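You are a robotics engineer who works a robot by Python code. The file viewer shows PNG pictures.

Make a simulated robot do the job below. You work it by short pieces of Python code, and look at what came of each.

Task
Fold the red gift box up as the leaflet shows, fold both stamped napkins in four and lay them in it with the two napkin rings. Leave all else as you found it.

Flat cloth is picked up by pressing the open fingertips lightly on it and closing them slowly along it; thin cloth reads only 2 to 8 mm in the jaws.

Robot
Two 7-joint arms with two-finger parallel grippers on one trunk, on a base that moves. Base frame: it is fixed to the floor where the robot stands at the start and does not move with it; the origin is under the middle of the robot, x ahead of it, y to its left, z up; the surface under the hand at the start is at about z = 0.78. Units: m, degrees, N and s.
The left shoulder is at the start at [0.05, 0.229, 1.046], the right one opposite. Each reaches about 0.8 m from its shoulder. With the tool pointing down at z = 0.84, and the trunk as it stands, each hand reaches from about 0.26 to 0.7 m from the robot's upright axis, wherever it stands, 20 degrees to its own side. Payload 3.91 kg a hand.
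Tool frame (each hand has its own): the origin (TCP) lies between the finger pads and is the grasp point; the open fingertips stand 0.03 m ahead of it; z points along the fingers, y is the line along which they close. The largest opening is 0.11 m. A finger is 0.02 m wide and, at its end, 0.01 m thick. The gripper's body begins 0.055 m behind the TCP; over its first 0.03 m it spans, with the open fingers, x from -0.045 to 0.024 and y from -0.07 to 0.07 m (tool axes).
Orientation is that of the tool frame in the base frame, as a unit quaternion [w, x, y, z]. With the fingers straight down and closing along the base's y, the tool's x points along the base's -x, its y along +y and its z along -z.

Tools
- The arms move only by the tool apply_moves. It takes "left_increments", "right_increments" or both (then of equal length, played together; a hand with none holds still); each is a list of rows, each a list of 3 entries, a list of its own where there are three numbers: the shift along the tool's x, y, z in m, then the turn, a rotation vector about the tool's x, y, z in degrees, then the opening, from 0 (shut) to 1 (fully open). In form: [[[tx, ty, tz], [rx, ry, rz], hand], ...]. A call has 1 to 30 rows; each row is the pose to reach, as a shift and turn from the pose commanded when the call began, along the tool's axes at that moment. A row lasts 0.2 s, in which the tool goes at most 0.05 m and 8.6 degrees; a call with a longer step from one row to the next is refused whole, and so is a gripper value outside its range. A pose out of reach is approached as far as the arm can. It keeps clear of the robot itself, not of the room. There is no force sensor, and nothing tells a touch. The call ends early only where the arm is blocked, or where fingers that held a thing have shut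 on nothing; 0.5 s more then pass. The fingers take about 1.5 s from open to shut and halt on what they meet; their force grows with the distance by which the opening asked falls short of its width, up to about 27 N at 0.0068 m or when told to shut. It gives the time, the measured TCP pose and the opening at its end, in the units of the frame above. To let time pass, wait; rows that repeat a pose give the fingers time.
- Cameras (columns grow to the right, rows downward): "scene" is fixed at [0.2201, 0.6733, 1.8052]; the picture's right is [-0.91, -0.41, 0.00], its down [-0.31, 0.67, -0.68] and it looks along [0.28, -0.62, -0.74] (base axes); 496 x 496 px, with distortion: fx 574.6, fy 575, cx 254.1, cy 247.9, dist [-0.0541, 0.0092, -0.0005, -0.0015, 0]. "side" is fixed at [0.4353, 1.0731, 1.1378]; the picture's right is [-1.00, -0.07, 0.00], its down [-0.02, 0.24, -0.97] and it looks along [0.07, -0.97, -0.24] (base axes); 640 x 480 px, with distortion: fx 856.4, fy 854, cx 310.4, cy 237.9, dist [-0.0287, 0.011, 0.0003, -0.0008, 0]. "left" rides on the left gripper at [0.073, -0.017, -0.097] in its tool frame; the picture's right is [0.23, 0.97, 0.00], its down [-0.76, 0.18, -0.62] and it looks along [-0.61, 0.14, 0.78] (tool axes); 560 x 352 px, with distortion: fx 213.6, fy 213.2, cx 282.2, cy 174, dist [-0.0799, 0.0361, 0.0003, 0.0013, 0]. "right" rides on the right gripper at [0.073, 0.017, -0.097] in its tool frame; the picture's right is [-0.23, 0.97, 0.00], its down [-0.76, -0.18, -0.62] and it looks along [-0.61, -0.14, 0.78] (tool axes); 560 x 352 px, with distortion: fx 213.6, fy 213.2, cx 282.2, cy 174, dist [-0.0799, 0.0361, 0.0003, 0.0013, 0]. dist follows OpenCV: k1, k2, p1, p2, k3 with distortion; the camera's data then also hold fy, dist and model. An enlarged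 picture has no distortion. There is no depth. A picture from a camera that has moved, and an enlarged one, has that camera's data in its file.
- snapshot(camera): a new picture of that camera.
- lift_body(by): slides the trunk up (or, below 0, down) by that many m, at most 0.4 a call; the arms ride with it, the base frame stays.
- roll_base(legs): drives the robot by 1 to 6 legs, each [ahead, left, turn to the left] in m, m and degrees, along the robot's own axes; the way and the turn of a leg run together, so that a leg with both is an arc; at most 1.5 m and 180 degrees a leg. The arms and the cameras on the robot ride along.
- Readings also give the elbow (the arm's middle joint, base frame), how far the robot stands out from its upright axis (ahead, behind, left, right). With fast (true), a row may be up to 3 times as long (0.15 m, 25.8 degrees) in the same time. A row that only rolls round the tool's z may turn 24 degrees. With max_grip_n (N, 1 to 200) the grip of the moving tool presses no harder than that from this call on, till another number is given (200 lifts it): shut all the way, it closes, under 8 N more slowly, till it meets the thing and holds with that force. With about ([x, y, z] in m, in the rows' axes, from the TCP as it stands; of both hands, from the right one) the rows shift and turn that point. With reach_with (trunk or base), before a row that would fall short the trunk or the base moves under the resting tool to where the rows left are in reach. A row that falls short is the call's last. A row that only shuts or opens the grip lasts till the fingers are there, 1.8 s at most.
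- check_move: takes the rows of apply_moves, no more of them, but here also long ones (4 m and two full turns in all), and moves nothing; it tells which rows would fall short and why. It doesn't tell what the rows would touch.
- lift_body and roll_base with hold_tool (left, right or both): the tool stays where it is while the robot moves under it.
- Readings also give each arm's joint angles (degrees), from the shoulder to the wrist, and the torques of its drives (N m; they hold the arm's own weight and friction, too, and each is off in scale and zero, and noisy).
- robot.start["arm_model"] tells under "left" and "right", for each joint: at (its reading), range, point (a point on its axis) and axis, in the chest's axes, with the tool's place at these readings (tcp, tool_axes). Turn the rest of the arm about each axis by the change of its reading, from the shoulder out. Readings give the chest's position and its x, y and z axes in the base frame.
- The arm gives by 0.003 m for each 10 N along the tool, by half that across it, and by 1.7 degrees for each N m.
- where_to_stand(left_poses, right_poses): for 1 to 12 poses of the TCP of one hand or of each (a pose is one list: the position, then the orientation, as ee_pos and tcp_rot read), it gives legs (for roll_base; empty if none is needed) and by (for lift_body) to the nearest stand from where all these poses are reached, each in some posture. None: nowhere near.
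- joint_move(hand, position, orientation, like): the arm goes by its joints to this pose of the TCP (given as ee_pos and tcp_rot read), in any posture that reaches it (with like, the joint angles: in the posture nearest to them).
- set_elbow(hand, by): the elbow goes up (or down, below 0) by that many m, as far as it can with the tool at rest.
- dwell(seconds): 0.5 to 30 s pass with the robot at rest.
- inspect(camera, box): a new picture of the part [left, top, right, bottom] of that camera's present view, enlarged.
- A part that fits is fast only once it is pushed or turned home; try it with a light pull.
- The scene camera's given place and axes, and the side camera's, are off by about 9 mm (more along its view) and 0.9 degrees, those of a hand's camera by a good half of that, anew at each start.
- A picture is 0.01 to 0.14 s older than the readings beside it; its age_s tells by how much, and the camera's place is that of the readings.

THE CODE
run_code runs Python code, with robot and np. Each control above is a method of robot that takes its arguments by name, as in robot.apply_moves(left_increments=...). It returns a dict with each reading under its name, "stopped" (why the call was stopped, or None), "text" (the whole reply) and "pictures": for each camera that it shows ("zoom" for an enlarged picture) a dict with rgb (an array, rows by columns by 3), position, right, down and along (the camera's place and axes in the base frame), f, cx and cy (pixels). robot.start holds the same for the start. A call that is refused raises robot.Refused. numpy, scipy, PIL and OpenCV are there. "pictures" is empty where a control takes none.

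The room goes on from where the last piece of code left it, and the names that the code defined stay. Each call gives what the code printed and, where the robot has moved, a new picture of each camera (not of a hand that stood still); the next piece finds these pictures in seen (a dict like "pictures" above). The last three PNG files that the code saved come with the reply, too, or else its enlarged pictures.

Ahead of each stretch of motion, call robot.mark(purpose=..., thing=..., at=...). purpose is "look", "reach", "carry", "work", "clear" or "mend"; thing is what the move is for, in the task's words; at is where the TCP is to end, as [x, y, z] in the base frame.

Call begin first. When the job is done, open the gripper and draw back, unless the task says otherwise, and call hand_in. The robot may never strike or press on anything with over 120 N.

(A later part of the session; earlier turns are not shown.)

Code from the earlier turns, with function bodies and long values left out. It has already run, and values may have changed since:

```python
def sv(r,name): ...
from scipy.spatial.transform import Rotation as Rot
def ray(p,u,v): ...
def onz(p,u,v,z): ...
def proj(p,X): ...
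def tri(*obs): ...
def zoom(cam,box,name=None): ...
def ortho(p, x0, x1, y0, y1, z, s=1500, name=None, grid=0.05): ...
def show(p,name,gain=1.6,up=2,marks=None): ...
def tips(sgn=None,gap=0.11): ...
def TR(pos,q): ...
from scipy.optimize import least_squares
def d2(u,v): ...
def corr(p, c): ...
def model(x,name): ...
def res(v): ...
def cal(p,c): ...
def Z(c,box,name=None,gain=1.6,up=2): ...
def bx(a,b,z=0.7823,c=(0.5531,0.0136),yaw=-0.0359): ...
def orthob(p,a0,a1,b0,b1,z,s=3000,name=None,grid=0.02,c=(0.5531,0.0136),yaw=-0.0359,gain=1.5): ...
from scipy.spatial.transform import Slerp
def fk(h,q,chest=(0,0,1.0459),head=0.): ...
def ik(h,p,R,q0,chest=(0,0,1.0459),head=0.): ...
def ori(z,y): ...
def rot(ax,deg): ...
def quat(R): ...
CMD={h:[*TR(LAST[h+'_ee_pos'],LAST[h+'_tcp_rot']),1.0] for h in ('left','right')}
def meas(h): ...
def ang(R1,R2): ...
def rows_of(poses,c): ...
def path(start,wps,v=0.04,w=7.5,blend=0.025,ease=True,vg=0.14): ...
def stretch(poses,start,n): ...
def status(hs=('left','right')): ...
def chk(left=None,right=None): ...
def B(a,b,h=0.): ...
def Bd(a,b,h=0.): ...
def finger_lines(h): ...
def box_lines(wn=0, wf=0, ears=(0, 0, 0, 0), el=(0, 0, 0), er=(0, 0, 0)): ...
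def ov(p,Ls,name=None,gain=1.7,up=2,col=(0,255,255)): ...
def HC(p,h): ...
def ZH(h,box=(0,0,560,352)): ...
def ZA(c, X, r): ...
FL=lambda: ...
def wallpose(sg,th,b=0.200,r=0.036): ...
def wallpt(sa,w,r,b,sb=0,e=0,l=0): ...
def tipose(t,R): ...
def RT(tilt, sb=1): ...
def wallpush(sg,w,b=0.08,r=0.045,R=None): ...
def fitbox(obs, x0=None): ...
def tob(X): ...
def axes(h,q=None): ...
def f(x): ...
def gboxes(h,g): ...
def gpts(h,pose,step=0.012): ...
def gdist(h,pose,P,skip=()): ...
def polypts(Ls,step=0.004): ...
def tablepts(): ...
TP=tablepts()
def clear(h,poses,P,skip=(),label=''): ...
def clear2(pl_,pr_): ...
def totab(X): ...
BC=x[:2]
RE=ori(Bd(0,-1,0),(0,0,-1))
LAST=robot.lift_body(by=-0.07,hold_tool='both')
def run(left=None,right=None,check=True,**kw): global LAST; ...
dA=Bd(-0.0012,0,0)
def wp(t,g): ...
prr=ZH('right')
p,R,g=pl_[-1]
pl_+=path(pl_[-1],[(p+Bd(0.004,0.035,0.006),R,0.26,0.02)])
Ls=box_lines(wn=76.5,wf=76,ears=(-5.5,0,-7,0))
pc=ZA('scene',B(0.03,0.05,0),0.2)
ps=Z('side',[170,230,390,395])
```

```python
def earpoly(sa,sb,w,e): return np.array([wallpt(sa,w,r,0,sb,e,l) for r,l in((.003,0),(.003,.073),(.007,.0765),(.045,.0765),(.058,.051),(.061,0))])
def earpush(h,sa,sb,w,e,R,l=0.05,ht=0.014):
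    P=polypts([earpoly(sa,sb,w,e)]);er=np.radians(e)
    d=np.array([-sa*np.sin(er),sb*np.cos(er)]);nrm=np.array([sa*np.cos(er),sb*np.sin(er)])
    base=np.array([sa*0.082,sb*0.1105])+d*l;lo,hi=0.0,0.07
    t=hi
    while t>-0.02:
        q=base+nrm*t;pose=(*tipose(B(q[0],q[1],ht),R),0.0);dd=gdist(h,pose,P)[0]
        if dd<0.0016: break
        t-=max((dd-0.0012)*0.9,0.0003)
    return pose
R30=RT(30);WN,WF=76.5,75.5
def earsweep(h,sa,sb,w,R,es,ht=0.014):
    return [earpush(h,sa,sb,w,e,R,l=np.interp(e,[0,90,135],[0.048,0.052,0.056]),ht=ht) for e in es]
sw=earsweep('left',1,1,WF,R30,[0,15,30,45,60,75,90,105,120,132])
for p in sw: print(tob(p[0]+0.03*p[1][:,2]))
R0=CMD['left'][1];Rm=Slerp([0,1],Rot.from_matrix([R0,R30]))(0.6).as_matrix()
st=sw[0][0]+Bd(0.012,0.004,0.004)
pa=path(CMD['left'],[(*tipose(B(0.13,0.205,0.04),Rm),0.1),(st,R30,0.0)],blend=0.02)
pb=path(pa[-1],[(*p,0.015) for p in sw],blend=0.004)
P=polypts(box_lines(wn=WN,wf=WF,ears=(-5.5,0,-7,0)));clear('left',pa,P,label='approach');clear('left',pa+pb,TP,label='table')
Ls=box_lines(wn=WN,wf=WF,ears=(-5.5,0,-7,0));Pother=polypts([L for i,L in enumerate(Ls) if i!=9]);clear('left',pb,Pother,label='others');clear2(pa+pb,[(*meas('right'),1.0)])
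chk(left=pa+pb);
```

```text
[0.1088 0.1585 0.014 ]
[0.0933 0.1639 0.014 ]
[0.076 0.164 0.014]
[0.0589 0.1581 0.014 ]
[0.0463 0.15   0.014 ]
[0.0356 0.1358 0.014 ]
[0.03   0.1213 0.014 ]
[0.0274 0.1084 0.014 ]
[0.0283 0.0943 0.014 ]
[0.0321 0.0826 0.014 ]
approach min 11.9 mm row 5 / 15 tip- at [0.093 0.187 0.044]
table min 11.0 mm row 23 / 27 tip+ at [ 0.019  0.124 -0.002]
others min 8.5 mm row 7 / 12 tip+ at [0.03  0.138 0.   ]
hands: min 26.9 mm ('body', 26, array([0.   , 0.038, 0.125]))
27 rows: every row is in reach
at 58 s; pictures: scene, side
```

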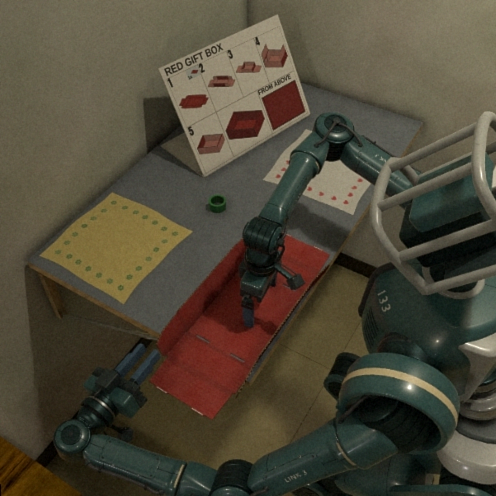

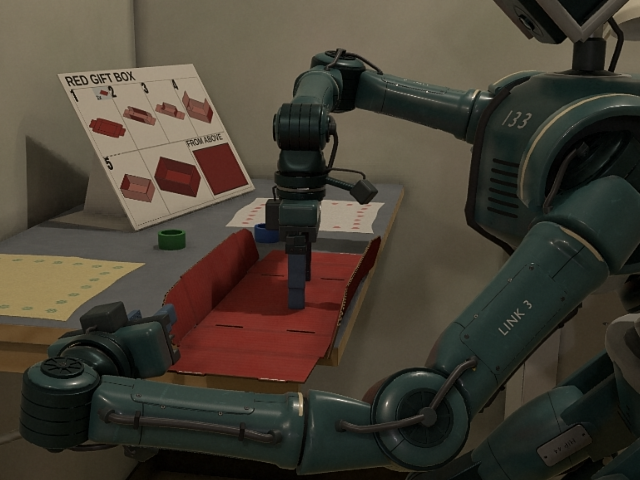

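```python
def earsweep(h,sa,sb,w,R,es):
    return [earpush(h,sa,sb,w,e,R,l=np.interp(e,[0,90,135],[0.046,0.052,0.056]),ht=np.interp(e,[0,70],[0.016,0.026])) for e in es]
sw=earsweep('left',1,1,WF,R30,[0,15,30,45,60,75,90,105,120,130])
st=sw[0][0]+Bd(0.010,0.006,0.004)
full=path(CMD['left'],[(*tipose(B(0.13,0.205,0.04),Rm),0.1),(st,R30,0.0)]+[(*p,0.015) for p in sw],blend=0.008)
robot.mark(purpose='work',thing='red gift box',at=[float(x) for x in full[-1][0]])
run(left=full);status()
Ls=box_lines(wn=WN,wf=WF,ears=(-5.5,130,-7,0))
pl=ZH('left');ov(pl,Ls,'z1.png');prr=ZH('right',(330,0,560,200));ov(prr,Ls,'z2.png');ps=Z('side',[150,230,370,395]);ov(ps,Ls,'z3.png');
```

```text
left pos [0.5734 0.1101 0.8343] err mm [-0.4 -0.6  0. ] ang 0.5 gap 0.0 q [58.5, 35.7, -43.2, 104.1, 89.9, -97.8, 51.0] tq [16.97, 1.21, 6.71, 1.56, 0.32, 0.5, 0.05] elb [0.4089, 0.399, 0.854]
right pos [ 0.5096 -0.0129  0.8152] err mm [1.8 0.1 8.9] ang 1.0 gap 0.1098 q [102.8, 18.8, -98.3, 107.5, -80.1, 82.4, -92.4] tq [5.88, -0.2, 0.12, 2.01, 0.45, -0.14, 0.07] elb [0.4741, -0.31, 1.0399]
t 63.4 chest [0.1302, -0.0001, 0.9767] base [0.1315, 0.002, -0.0]
at 63 s; pictures: scene, left, side, z1.png, z2.png, z3.png
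```

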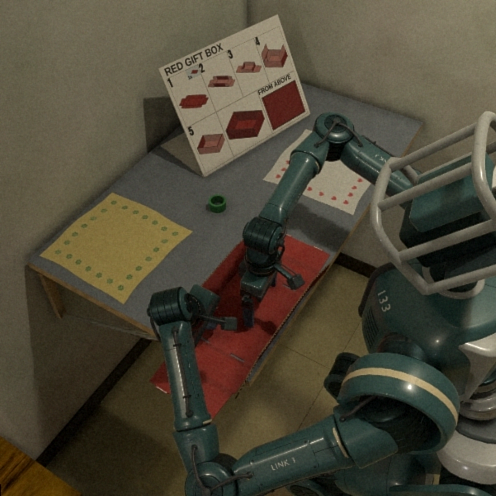

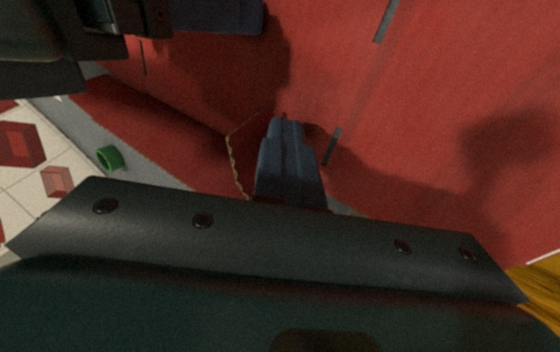

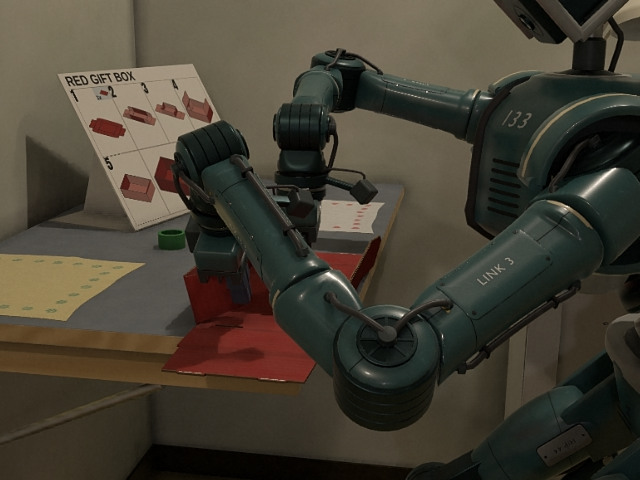

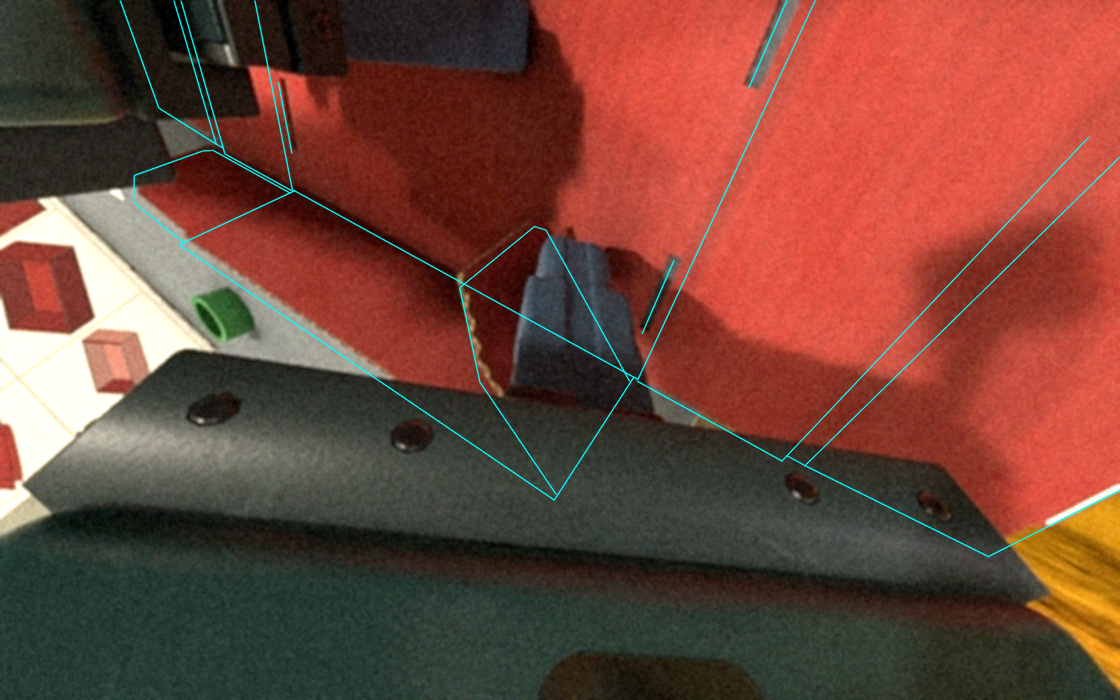

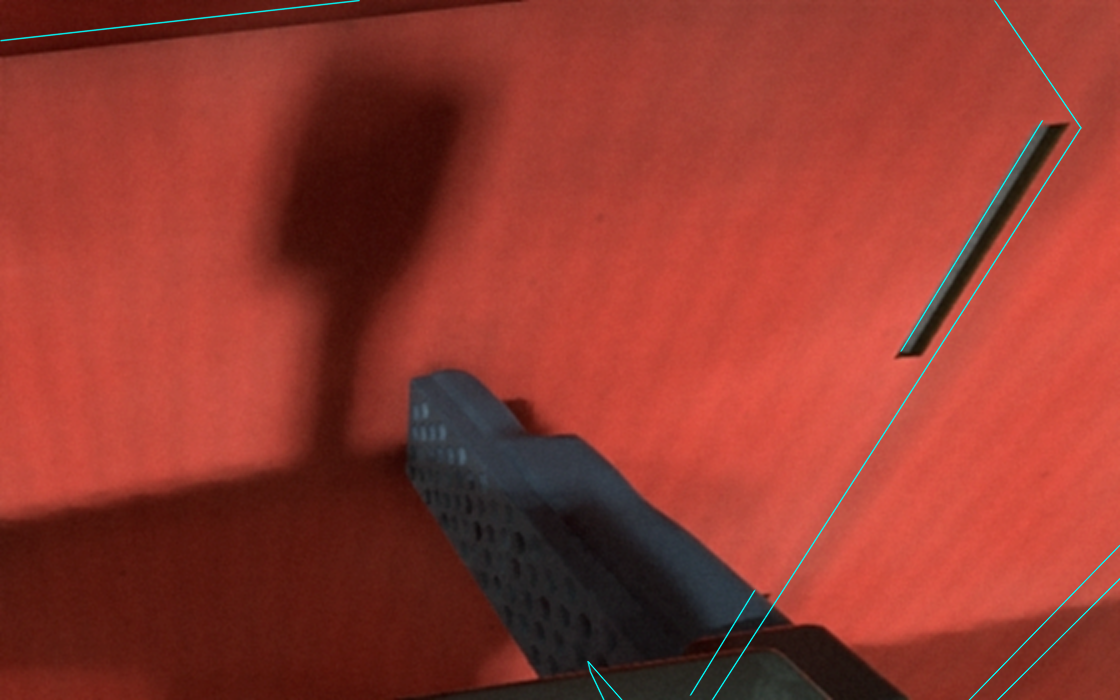

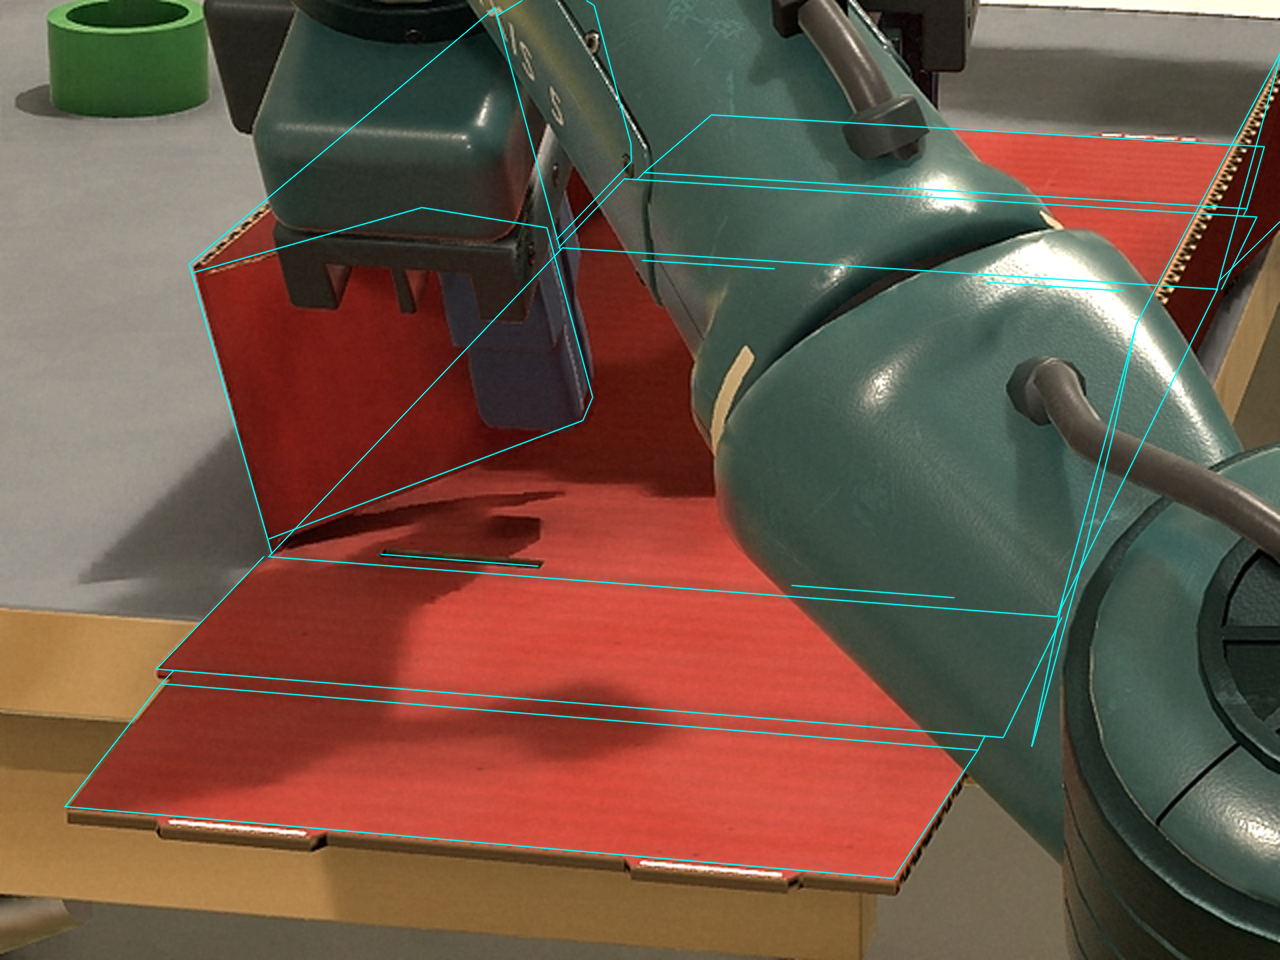

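```python
sw2=earsweep('left',1,1,WF,R30,[139,120,100,80,62])
sn=earsweep('left',-1,1,WN,R30,[-6,10,25,45,60,75,90,105,120,130,139])
robot.mark(purpose='work',thing='red gift box',at=[float(x) for x in sw2[0][0]])
run(left=path(CMD['left'],[(*sw2[0],0.008)],ease=False))
st=sn[0][0]+Bd(-0.010,0.006,0.004)
back=path(CMD['left'],[(*p,0.018) for p in sw2[1:]]+[(*tipose(B(0.015,0.18,0.028),R30),0.0,0.025),(*tipose(B(-0.06,0.21,0.03),R30),0.0),(*tipose(B(-0.118,0.205,0.026),R30),0.0),(st,R30,0.0,0.025)],blend=0.015)
Ls=box_lines(wn=WN,wf=WF,ears=(-5.5,0,-7,0));Pother=polypts([L for i,L in enumerate(Ls) if i!=9]);clear('left',back,Pother,label='others');clear('left',back,TP,label='table')
robot.mark(purpose='reach',thing='red gift box',at=[float(x) for x in back[-1][0]])
run(left=back);status(['left'])
Ls=box_lines(wn=WN,wf=WF,ears=(-5.5,70,-7,0))
pc=ZA('scene',B(0.03,0.1,0),0.12);ov(pc,Ls,'z1.png');ps=Z('side',[150,230,370,395]);ov(ps,Ls,'z3.png');
```

```text
others min 9.4 mm row 10 / 14 tip- at [-0.098  0.187  0.034]
table min 23.0 mm row 3 / 14 tip+ at [ 0.043  0.135 -0.002]
left pos [0.4299 0.2078 0.8268] err mm [-0.1 -0.9 -1.5] ang 0.4 gap 0.0 q [34.4, 70.6, -24.9, 134.6, 106.2, -86.6, 48.5] tq [9.82, 4.16, 5.92, 0.24, 0.37, 0.38, 0.05] elb [0.2579, 0.519, 0.8951]
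t 67.5 chest [0.1303, -0.0001, 0.9767] base [0.1315, 0.002, -0.0]
at 68 s; pictures: scene, left, side, z1.png, z3.png
```

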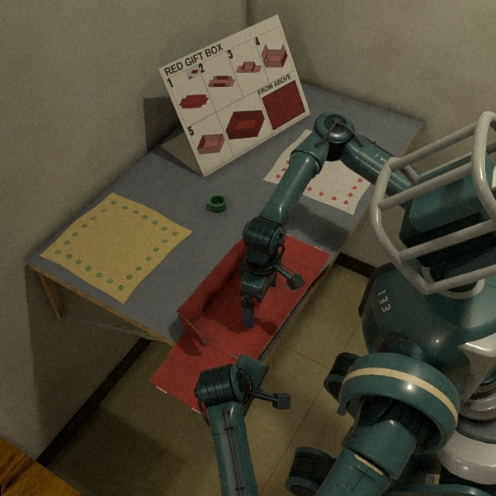

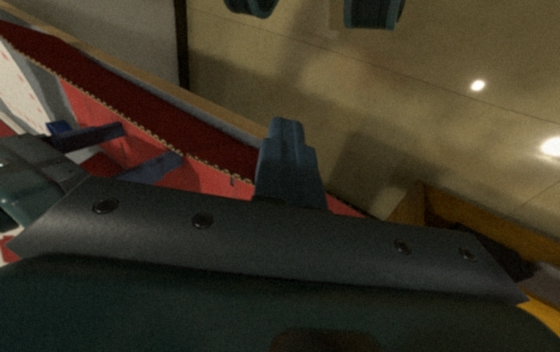

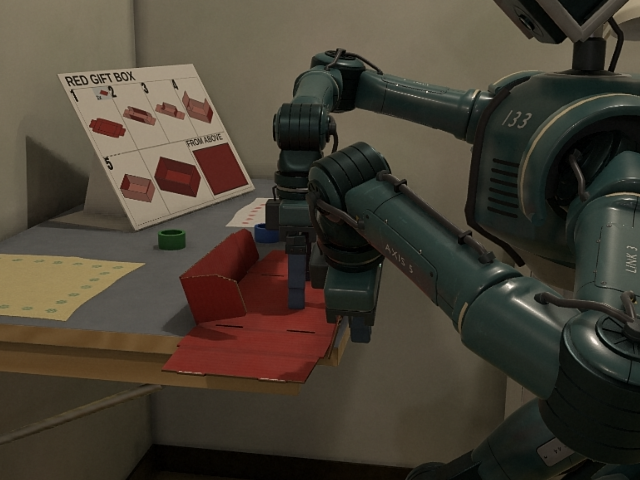

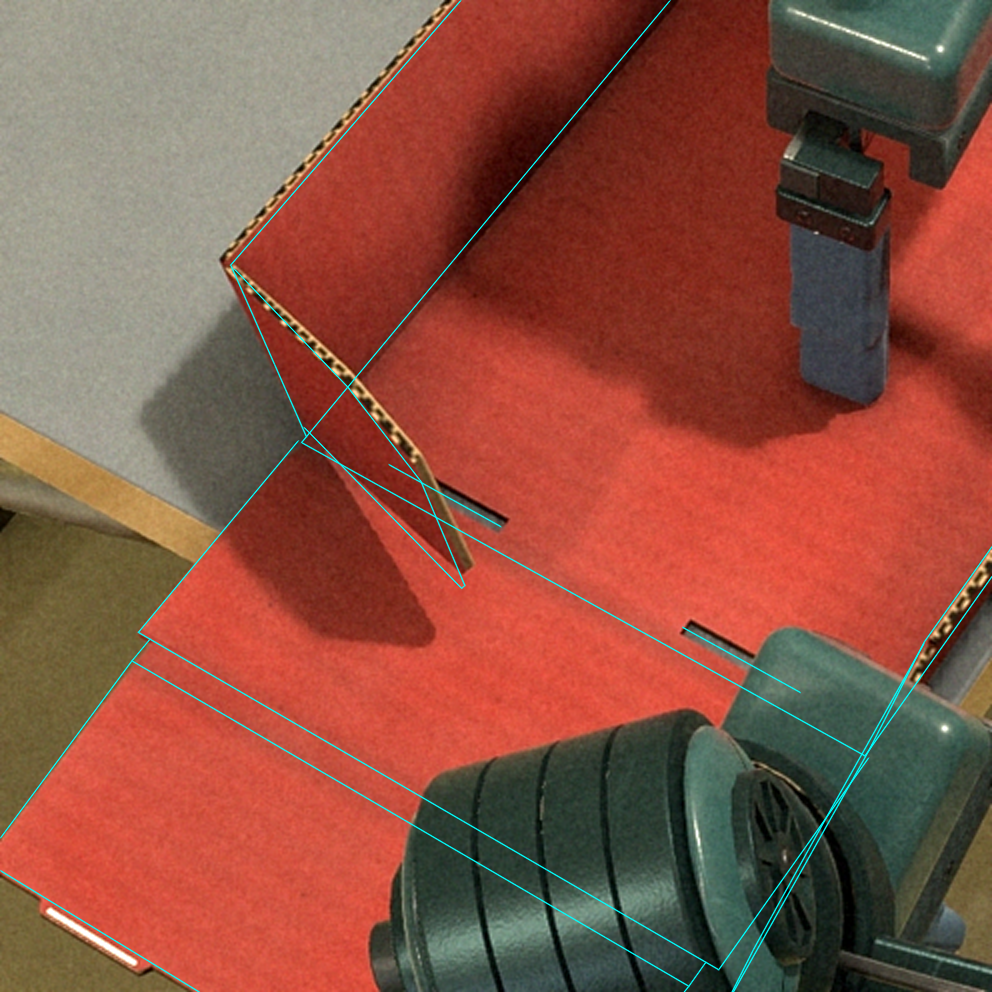

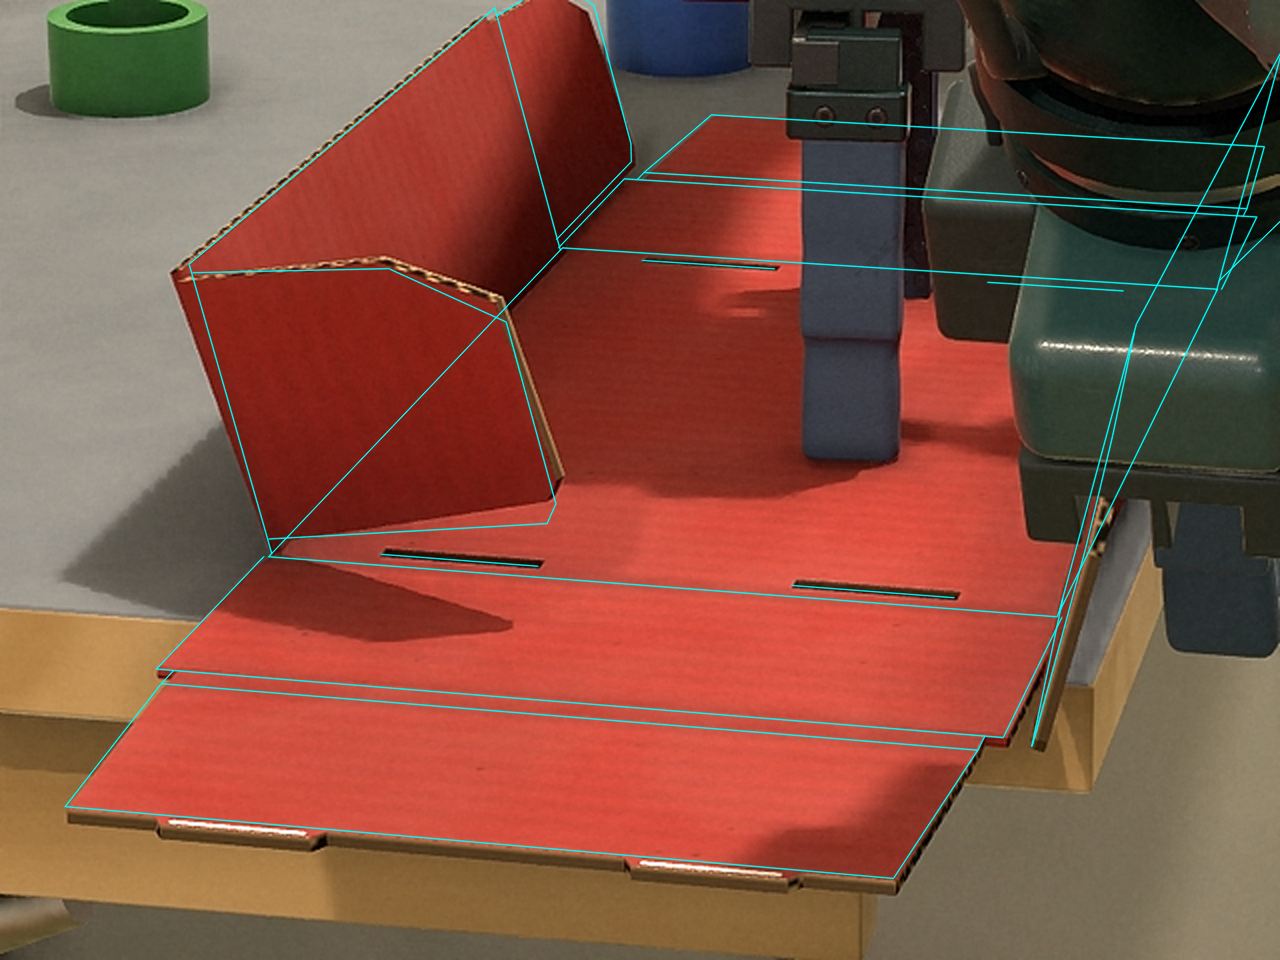

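```python
WF=73.5
fw=path(CMD['left'],[(*p,0.015) for p in sn],blend=0.004)
Ls=box_lines(wn=WN,wf=WF,ears=(-5.5,73,-7,0));Pother=polypts([L for i,L in enumerate(Ls) if i!=6]);clear('left',fw,Pother,label='others');clear2(fw,[(*meas('right'),1.0)])
robot.mark(purpose='work',thing='red gift box',at=[float(x) for x in fw[-1][0]])
run(left=fw);status()
Ls=box_lines(wn=WN,wf=WF,ears=(135,73,-7,0))
pl=ZH('left');ov(pl,Ls,'z1.png');prr=ZH('right');ov(prr,Ls,'z2.png');
```

```text
others min 12.7 mm row 2 / 13 tip+ at [-0.083  0.173  0.   ]
hands: min 19.9 mm ('body', 12, array([-0.012,  0.037,  0.138]))
left pos [0.5025 0.1129 0.8335] err mm [-0.4 -0.2 -0.8] ang 0.5 gap 0.0 q [53.2, 42.3, -41.0, 120.9, 92.5, -95.7, 60.5] tq [14.79, 1.62, 6.22, 1.56, 0.36, 0.49, 0.13] elb [0.3799, 0.428, 0.846]
right pos [ 0.5096 -0.0129  0.8152] err mm [1.8 0.1 8.9] ang 1.0 gap 0.1098 q [102.8, 18.8, -98.3, 107.5, -80.1, 82.5, -92.4] tq [5.83, -0.44, 0.11, 2.05, 0.44, -0.13, 0.05] elb [0.4741, -0.31, 1.0399]
t 70.7 chest [0.1303, -0.0001, 0.9767] base [0.1315, 0.002, -0.0]
at 71 s; pictures: scene, left, side, z1.png, z2.png
```

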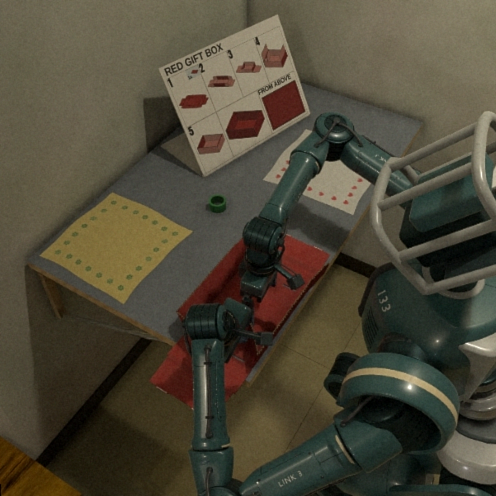

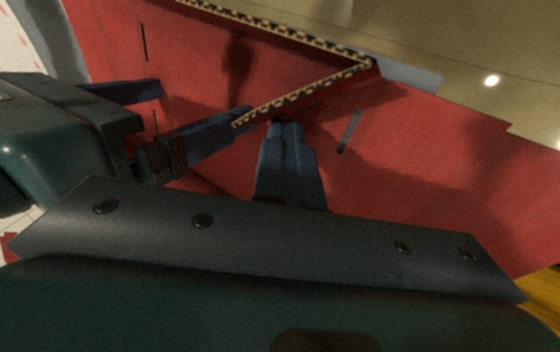

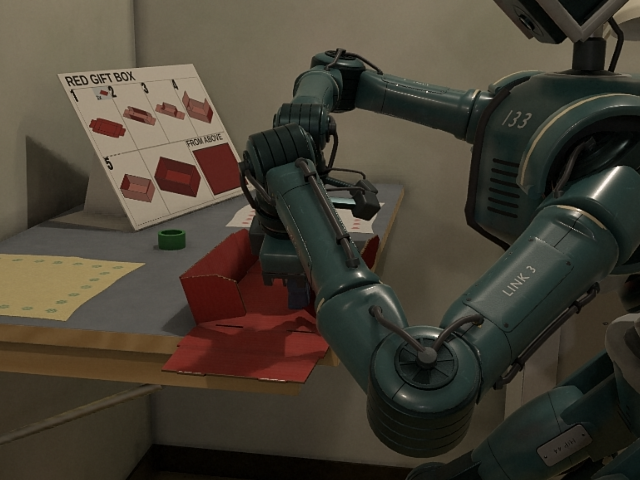

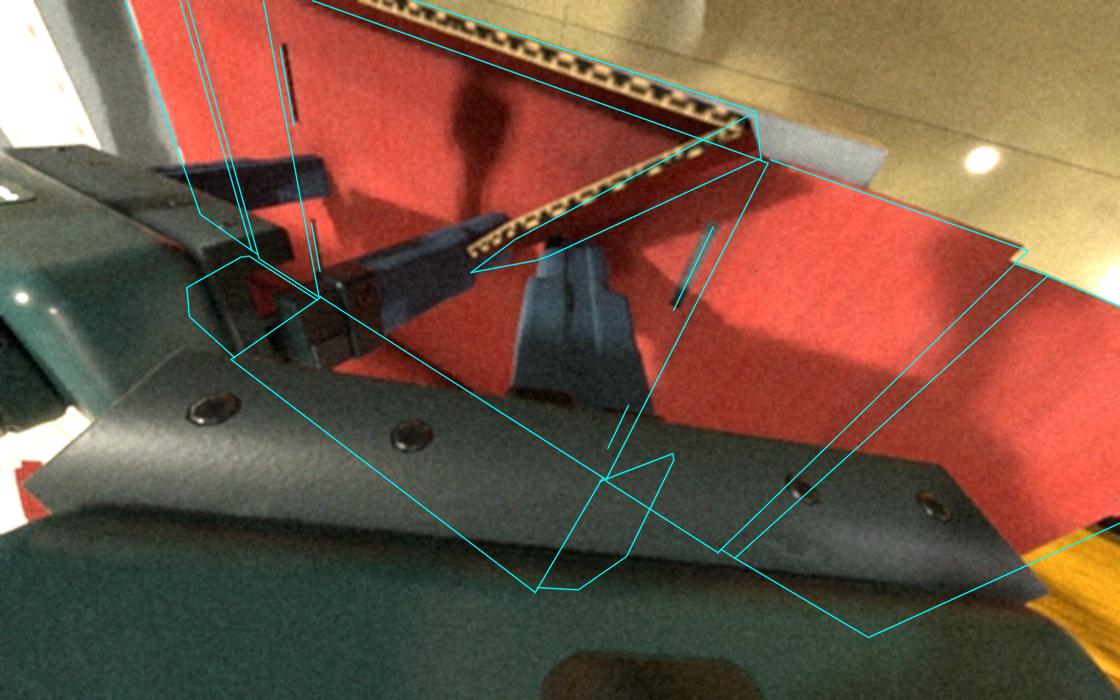

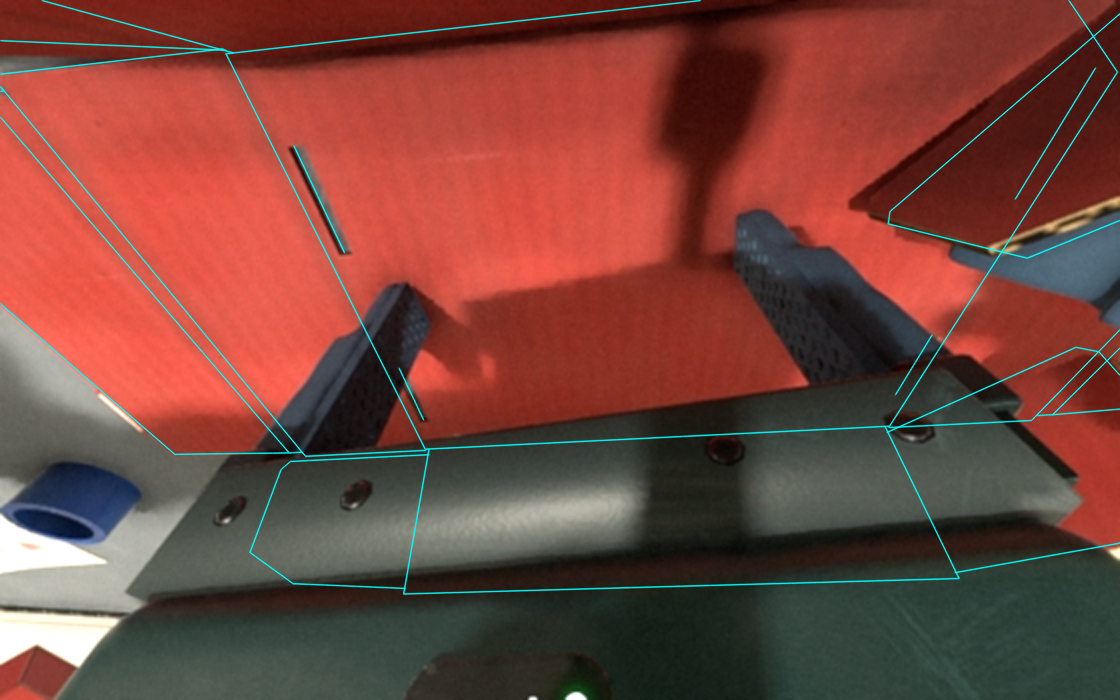

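```python
RD=ori((0,0,-1),Bd(0,1,0))
R30r=RT(30,-1)
snb=earsweep('left',-1,1,WN,R30,[120,100,80])
plA=path(CMD['left'],[(*p,0.018) for p in snb]+[(*tipose(B(-0.025,0.15,0.05),R30),0.0,0.02),(*tipose(B(-0.01,0.135,0.10),RT(22)),0.2,0.03),(B(0,0.05,0.135),RD,0.85),(B(0,0.035,0.09),RD,0.9),(B(0,0.035,0.038),RD,0.9,0.02)],blend=0.02)
sfr=earsweep('right',1,-1,WF,R30r,[0,15,30,45,60,75,90,105,120,130,139])
st=sfr[0][0]+Bd(0.012,-0.006,0.004)
c=CMD['right']
prA=[tuple(c)]*4+path(c,[(c[0]+[0,0,0.03],None,0.95,0.02),(B(0.01,-0.06,0.125),RT(6,-1),0.6),(*tipose(B(0.10,-0.16,0.10),RT(24,-1)),0.1),(*tipose(B(0.128,-0.165,0.06),R30r),0.0),(st,R30r,0.0,0.025)],blend=0.02)
Ls=box_lines(wn=WN,wf=WF,ears=(74,73,-7,0));P=polypts(Ls)
clear('left',plA[5:],P,label='L');clear('right',prA[7:],P,label='R');clear2(plA,prA);print(len(plA),len(prA))
chk(left=plA,right=prA)
for lean in (0,10,18):
    Rn=rot(Bd(0,1,0),lean)@R30r
    s_=earsweep('right',-1,-1,WN,Rn,[-8,60,139]);q=np.array(LAST['right_joint angles'])
    for p in [(s_[0][0]+Bd(-0.01,-0.03,0),Rn,0)]+s_:
        q,e,ea=ik('right',p[0],p[1],q,np.array(LAST['chest position']));print(lean,Rn[:,2].round(2),p[0],q.round(0),round(e,1),fk('right',q,np.array(LAST['chest position']))[2][3])
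```

```text
L min 5.2 mm row 0 / 12 tip- at [-0.021  0.132  0.061]
R min 13.3 mm row 8 / 9 mid+ at [ 0.098 -0.162  0.056]
hands: min 24.2 mm ('body', 0, array([-0.013,  0.038,  0.128]))
17 16
17 rows: every row is in reach
0 [ 0.07  0.5  -0.87] [ 0.3763 -0.1592  0.8243] [  31.   55.  -19.  141.  -84.   96. -104.] 40.6 [ 0.2918 -0.4784  0.8287]
0 [ 0.07  0.5  -0.87] [ 0.3904 -0.1309  0.8243] [ 31.  34. -17. 141. -95. 112. -98.] 31.5 [ 0.3305 -0.3989  0.7644]
0 [ 0.07  0.5  -0.87] [ 0.4577 -0.1386  0.8329] [  33.   35.  -17.  136.  -98.  111. -103.] 0.0 [ 0.3385 -0.4009  0.7719]
0 [ 0.07  0.5  -0.87] [ 0.4779 -0.065   0.8343] [  42.   23.  -30.  130. -108.  111.  -97.] 0.0 [ 0.3859 -0.34    0.772 ]
10 [-0.08  0.52 -0.85] [ 0.3746 -0.1581  0.8239] [  46.   68.  -39.  141.  -74.   81. -103.] 21.8 [ 0.2823 -0.512   0.8992]
10 [-0.08  0.52 -0.85] [ 0.3886 -0.1298  0.8239] [ 39.  51. -31. 141. -83.  93. -94.] 12.8 [ 0.3211 -0.4646  0.8311]
10 [-0.08  0.52 -0.85] [ 0.4621 -0.1393  0.8325] [  44.   48.  -32.  129.  -84.   96. -101.] 0.0 [ 0.342  -0.4532  0.8348]
10 [-0.08  0.52 -0.85] [ 0.4811 -0.0642  0.8339] [ 52.  33. -42. 124. -92.  97. -93.] 0.0 [ 0.3987 -0.389   0.8244]
18 [-0.2   0.53 -0.82] [ 0.3722 -0.1569  0.823 ] [  73.   75.  -71.  141.  -65.   71. -105.] 7.7 [ 0.2784 -0.5229  0.9535]
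18 [-0.2   0.53 -0.82] [ 0.3862 -0.1286  0.823 ] [ 74.  67. -72. 141. -70.  70. -98.] 0.0 [ 0.3141 -0.5076  0.9453]
18 [-0.2   0.53 -0.82] [ 0.4644 -0.1413  0.8316] [  76.   62.  -71.  124.  -66.   76. -107.] 0.0 [ 0.3412 -0.4926  0.943 ]
18 [-0.2   0.53 -0.82] [ 0.4839 -0.0638  0.833 ] [ 79.  46. -74. 118. -71.  73. -97.] 0.0 [ 0.4067 -0.4381  0.9373]
at 71 s; pictures: scene, side
```

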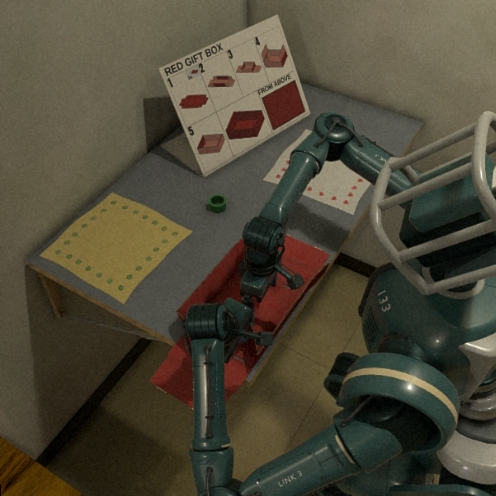

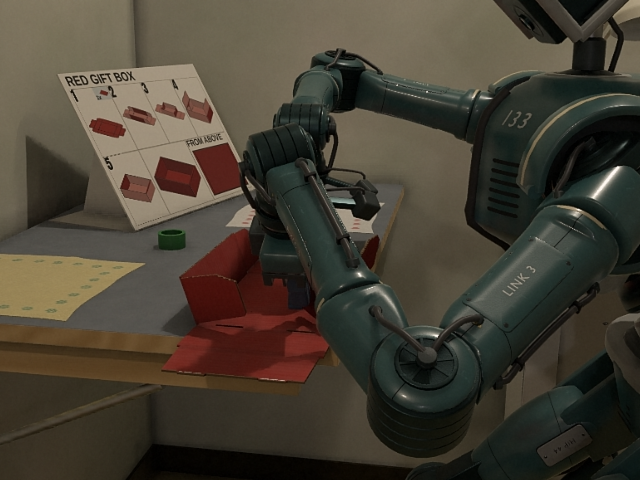

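```python
sh=np.array([0.052,-0.002,0])
plA=path(CMD['left'],[(*p,0.018) for p in snb]+[(*tipose(B(-0.025,0.155,0.045),R30),0.0,0.02),(*tipose(B(-0.015,0.15,0.10),RT(22)),0.2,0.025),(*tipose(B(0,0.135,0.11)+sh,RT(12)),0.7,0.012)],blend=0.02)
c=CMD['right']
prA=[tuple(c)]*7+path(c,[(c[0]+[0.005,0,0.003],None,1.0,0.006),(c[0]+sh+[0.003,0,0.003],None,1.0,0.011),(c[0]+sh+[0.003,0,0.011],None,1.0,0.008)],blend=0.002)
print([tob(p[0]+0.03*p[1][:,2]).round(3) for p in plA[5:9]],len(plA),len(prA));clear2(plA,prA)
robot.mark(purpose='carry',thing='red gift box',at=[float(x) for x in prA[-1][0]])
run(left=plA,right=prA);status()
BC=BC+sh[:2]
Ls=box_lines(wn=WN,wf=WF,ears=(74,73,-7,0))
prr=ZH('right');ov(prr,Ls,'z1.png');ps=Z('side',[100,215,370,400]);ov(ps,Ls,'z2.png');pl=ZH('left');ov(pl,Ls,'z3.png');
```

```text
[array([-0.024,  0.152,  0.051]), array([-0.02 ,  0.153,  0.072]), array([-0.016,  0.151,  0.089]), array([-0.008,  0.149,  0.098])] 15 16
hands: min 24.0 mm ('body', 0, array([-0.013,  0.038,  0.128]))
left pos [0.5978 0.1572 0.9214] err mm [-1.4  0.5 -0.2] ang 0.4 gap 0.077 q [91.8, 39.8, -68.3, 94.4, 101.7, -103.4, 50.3] tq [18.4, 0.06, 7.55, -0.02, 0.22, 0.11, 0.11] elb [0.43, 0.4141, 0.9899]
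right pos [ 0.563  -0.0152  0.8177] err mm [ 0.2 -0.2  0.4] ang 0.2 gap 0.1102 q [101.7, 17.1, -98.1, 95.6, -79.5, 85.0, -102.6] tq [13.85, 1.39, 5.72, 0.15, 0.05, 0.05, 0.13] elb [0.4778, -0.3011, 1.0329]
t 74.9 chest [0.1309, 0.0002, 0.9747] base [0.1315, 0.002, -0.0]
at 75 s; pictures: scene, right, left, side, z1.png, z2.png, z3.png
```

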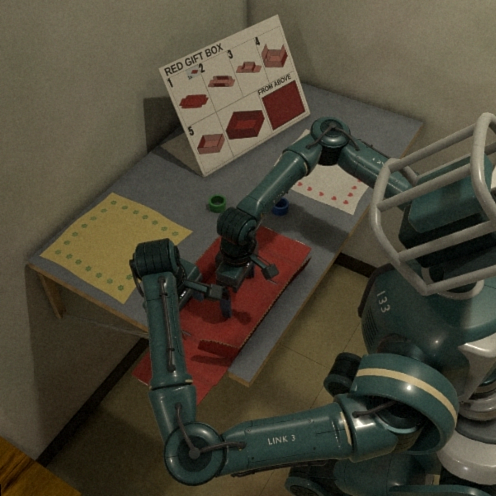

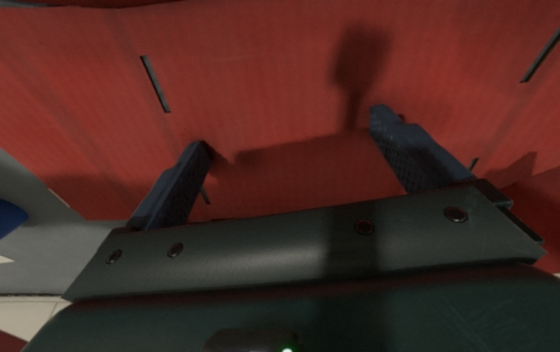

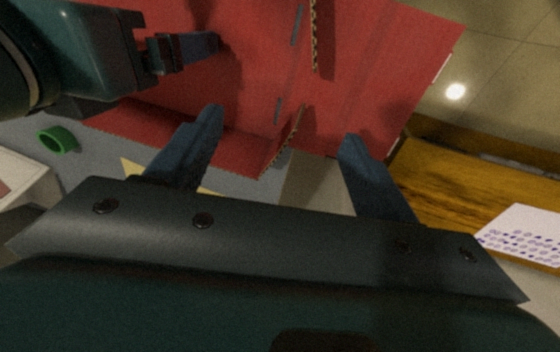

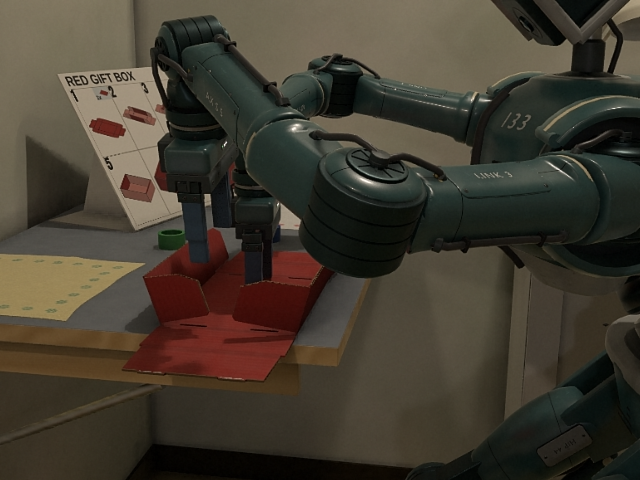

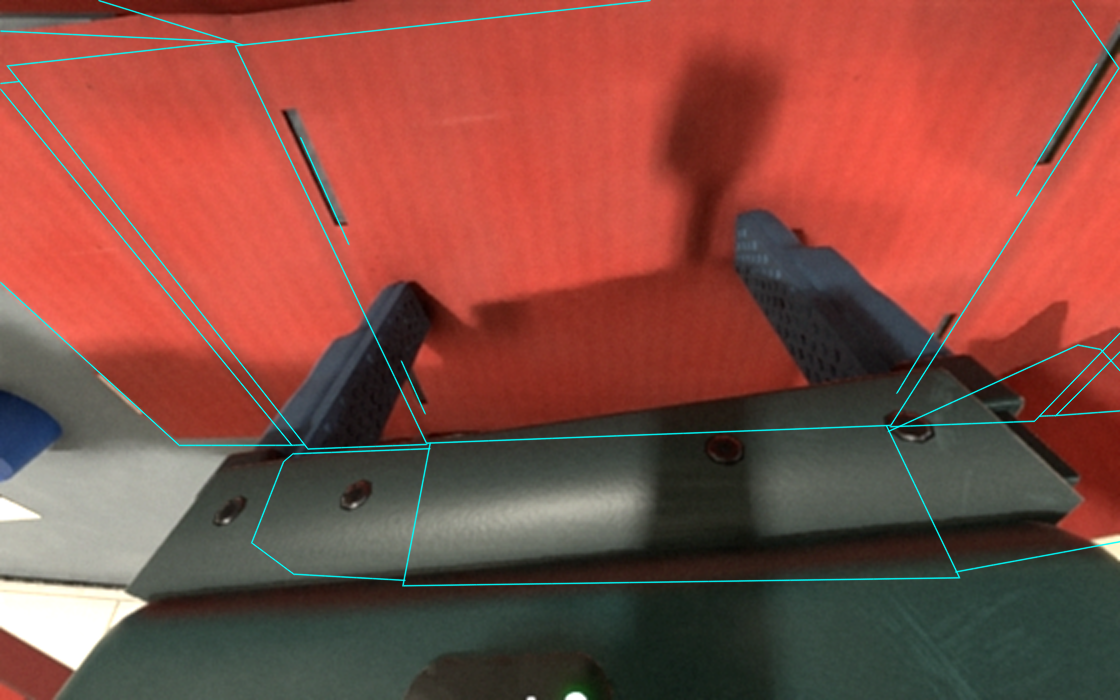

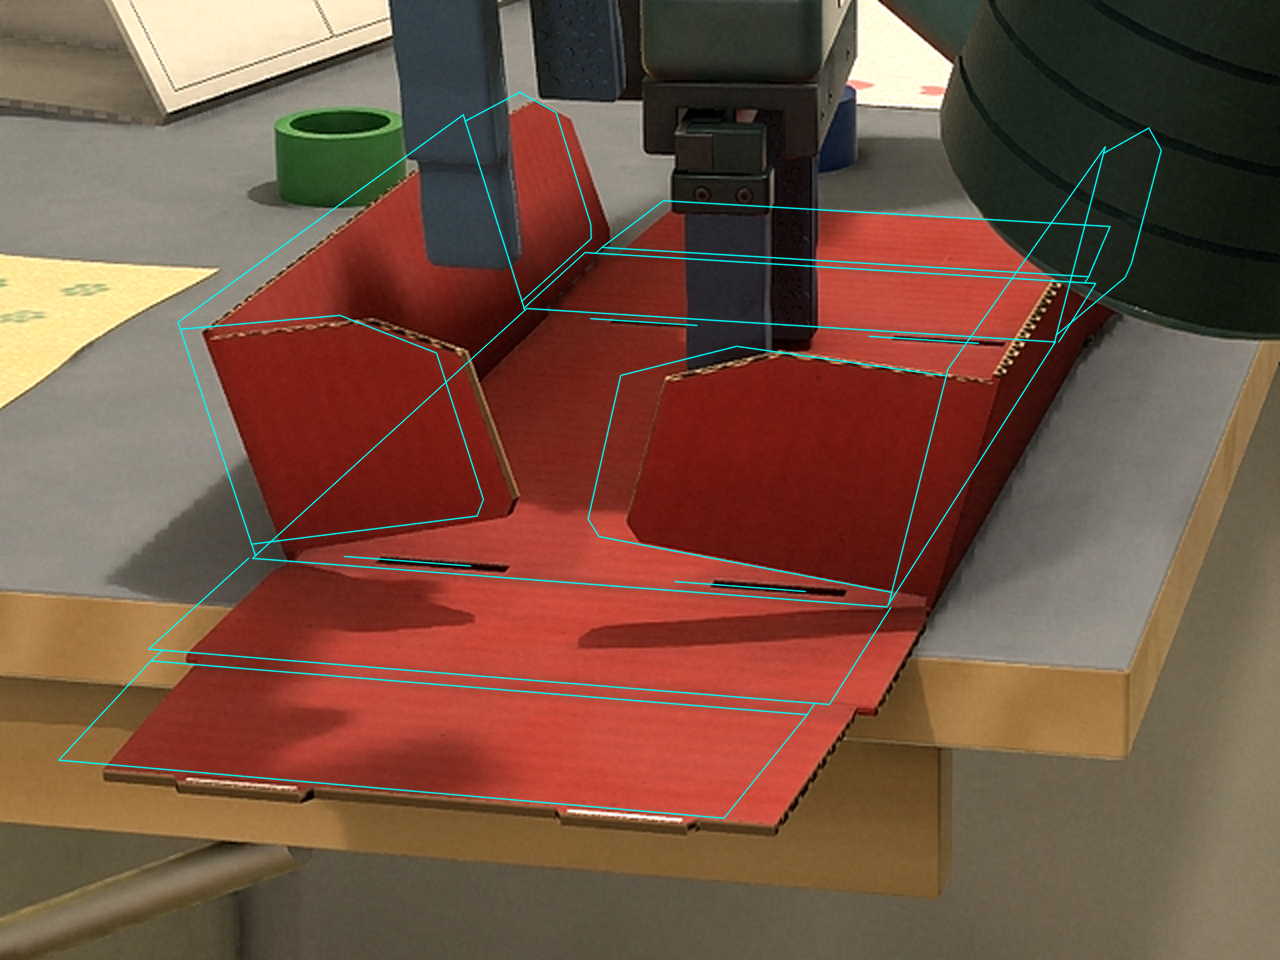

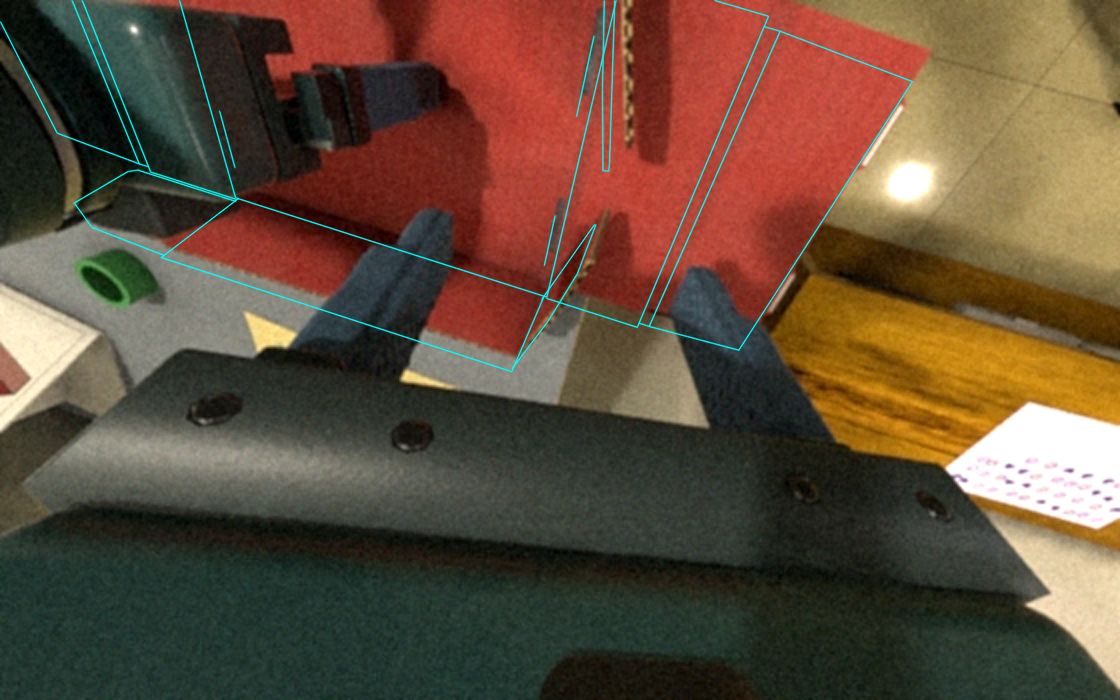

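```python
x=fitbox([(prr,(-.060,-.1068,0),289,110),(prr,(-.0265,-.1068,0),341,225),(prr,(-.0265,.1068,0),1044,163),(prr,(.0265,.1068,0),951,314),(pl,(-.076,.244,0),930,48),(ps,(.076,.244,0),104,768),(ps,(-.076,.244,0),777,823),(ps,(.060,.1068,0),377,561),(ps,(-.060,.1068,0),846,592)])
BC=x[:2];BY=x[2]
def f(x):
    return np.r_[proj(ps,wallpt(-1,x[0],.063,.111))[0]-d2(1000,374),proj(ps,wallpt(-1,x[0],.045,0,1,x[2],.0765))[0]-d2(666,379),proj(pl,wallpt(-1,x[0],.045,0,1,x[2],.0765))[0]-d2(630,147),
     proj(ps,wallpt(1,x[1],.063,.111))[0]-d2(205,330),proj(ps,wallpt(1,x[1],.045,0,1,x[3],.0765))[0]-d2(466,352),proj(pl,wallpt(1,x[1],.007,0,1,x[3],.0765))[0]-d2(607,209)]
s=least_squares(f,[75,75,70,70]);print(s.x,s.fun.round(1));WN,WF,ENL,EFL=s.x
robot.mark(purpose='clear',thing='red gift box',at=[float(x) for x in CMD['right'][0]+[0,0,0.1]])
LAST=robot.lift_body(by=0.10,hold_tool='left')
CMD['right']=[*meas('right'),1.0];status()
```

```text
box [0.5715 0.019 ] yaw -7.2 res mm [-0.   0.   0.3 -0.1 -1.4 -0.4 -0.5 -0.9  1.4  0.1 -0.1 -0.1 -0.2 -0.1
  0.2  0.1 -0.7  0.6]
[74.6788 71.7776 70.4029 72.6252] [-2.3  2.   1.3  2.4 -2.1 -4.5 -0.4  1.6 -0.4  1.5 -1.9 -0. ]
left pos [0.5978 0.1569 0.9209] err mm [-1.4  0.2 -0.7] ang 0.2 gap 0.077 q [80.7, 42.7, -72.1, 99.5, 93.2, -93.3, 48.3] tq [17.8, 0.49, 7.84, 0.8, 0.11, 0.24, 0.05] elb [0.419, 0.4261, 1.0439]
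right pos [ 0.5633 -0.015   0.9175] err mm [0. 0. 0.] ang 0.0 gap 0.1102 q [101.6, 17.0, -98.3, 95.6, -79.6, 84.7, -102.6] tq [13.11, 1.74, 5.65, 0.53, -0.03, -0.01, 0.16] elb [0.4781, -0.3, 1.1339]
t 76.9 chest [0.131, -0.0, 1.0765] base [0.1315, 0.002, -0.0]
at 77 s; pictures: scene, right, side
```

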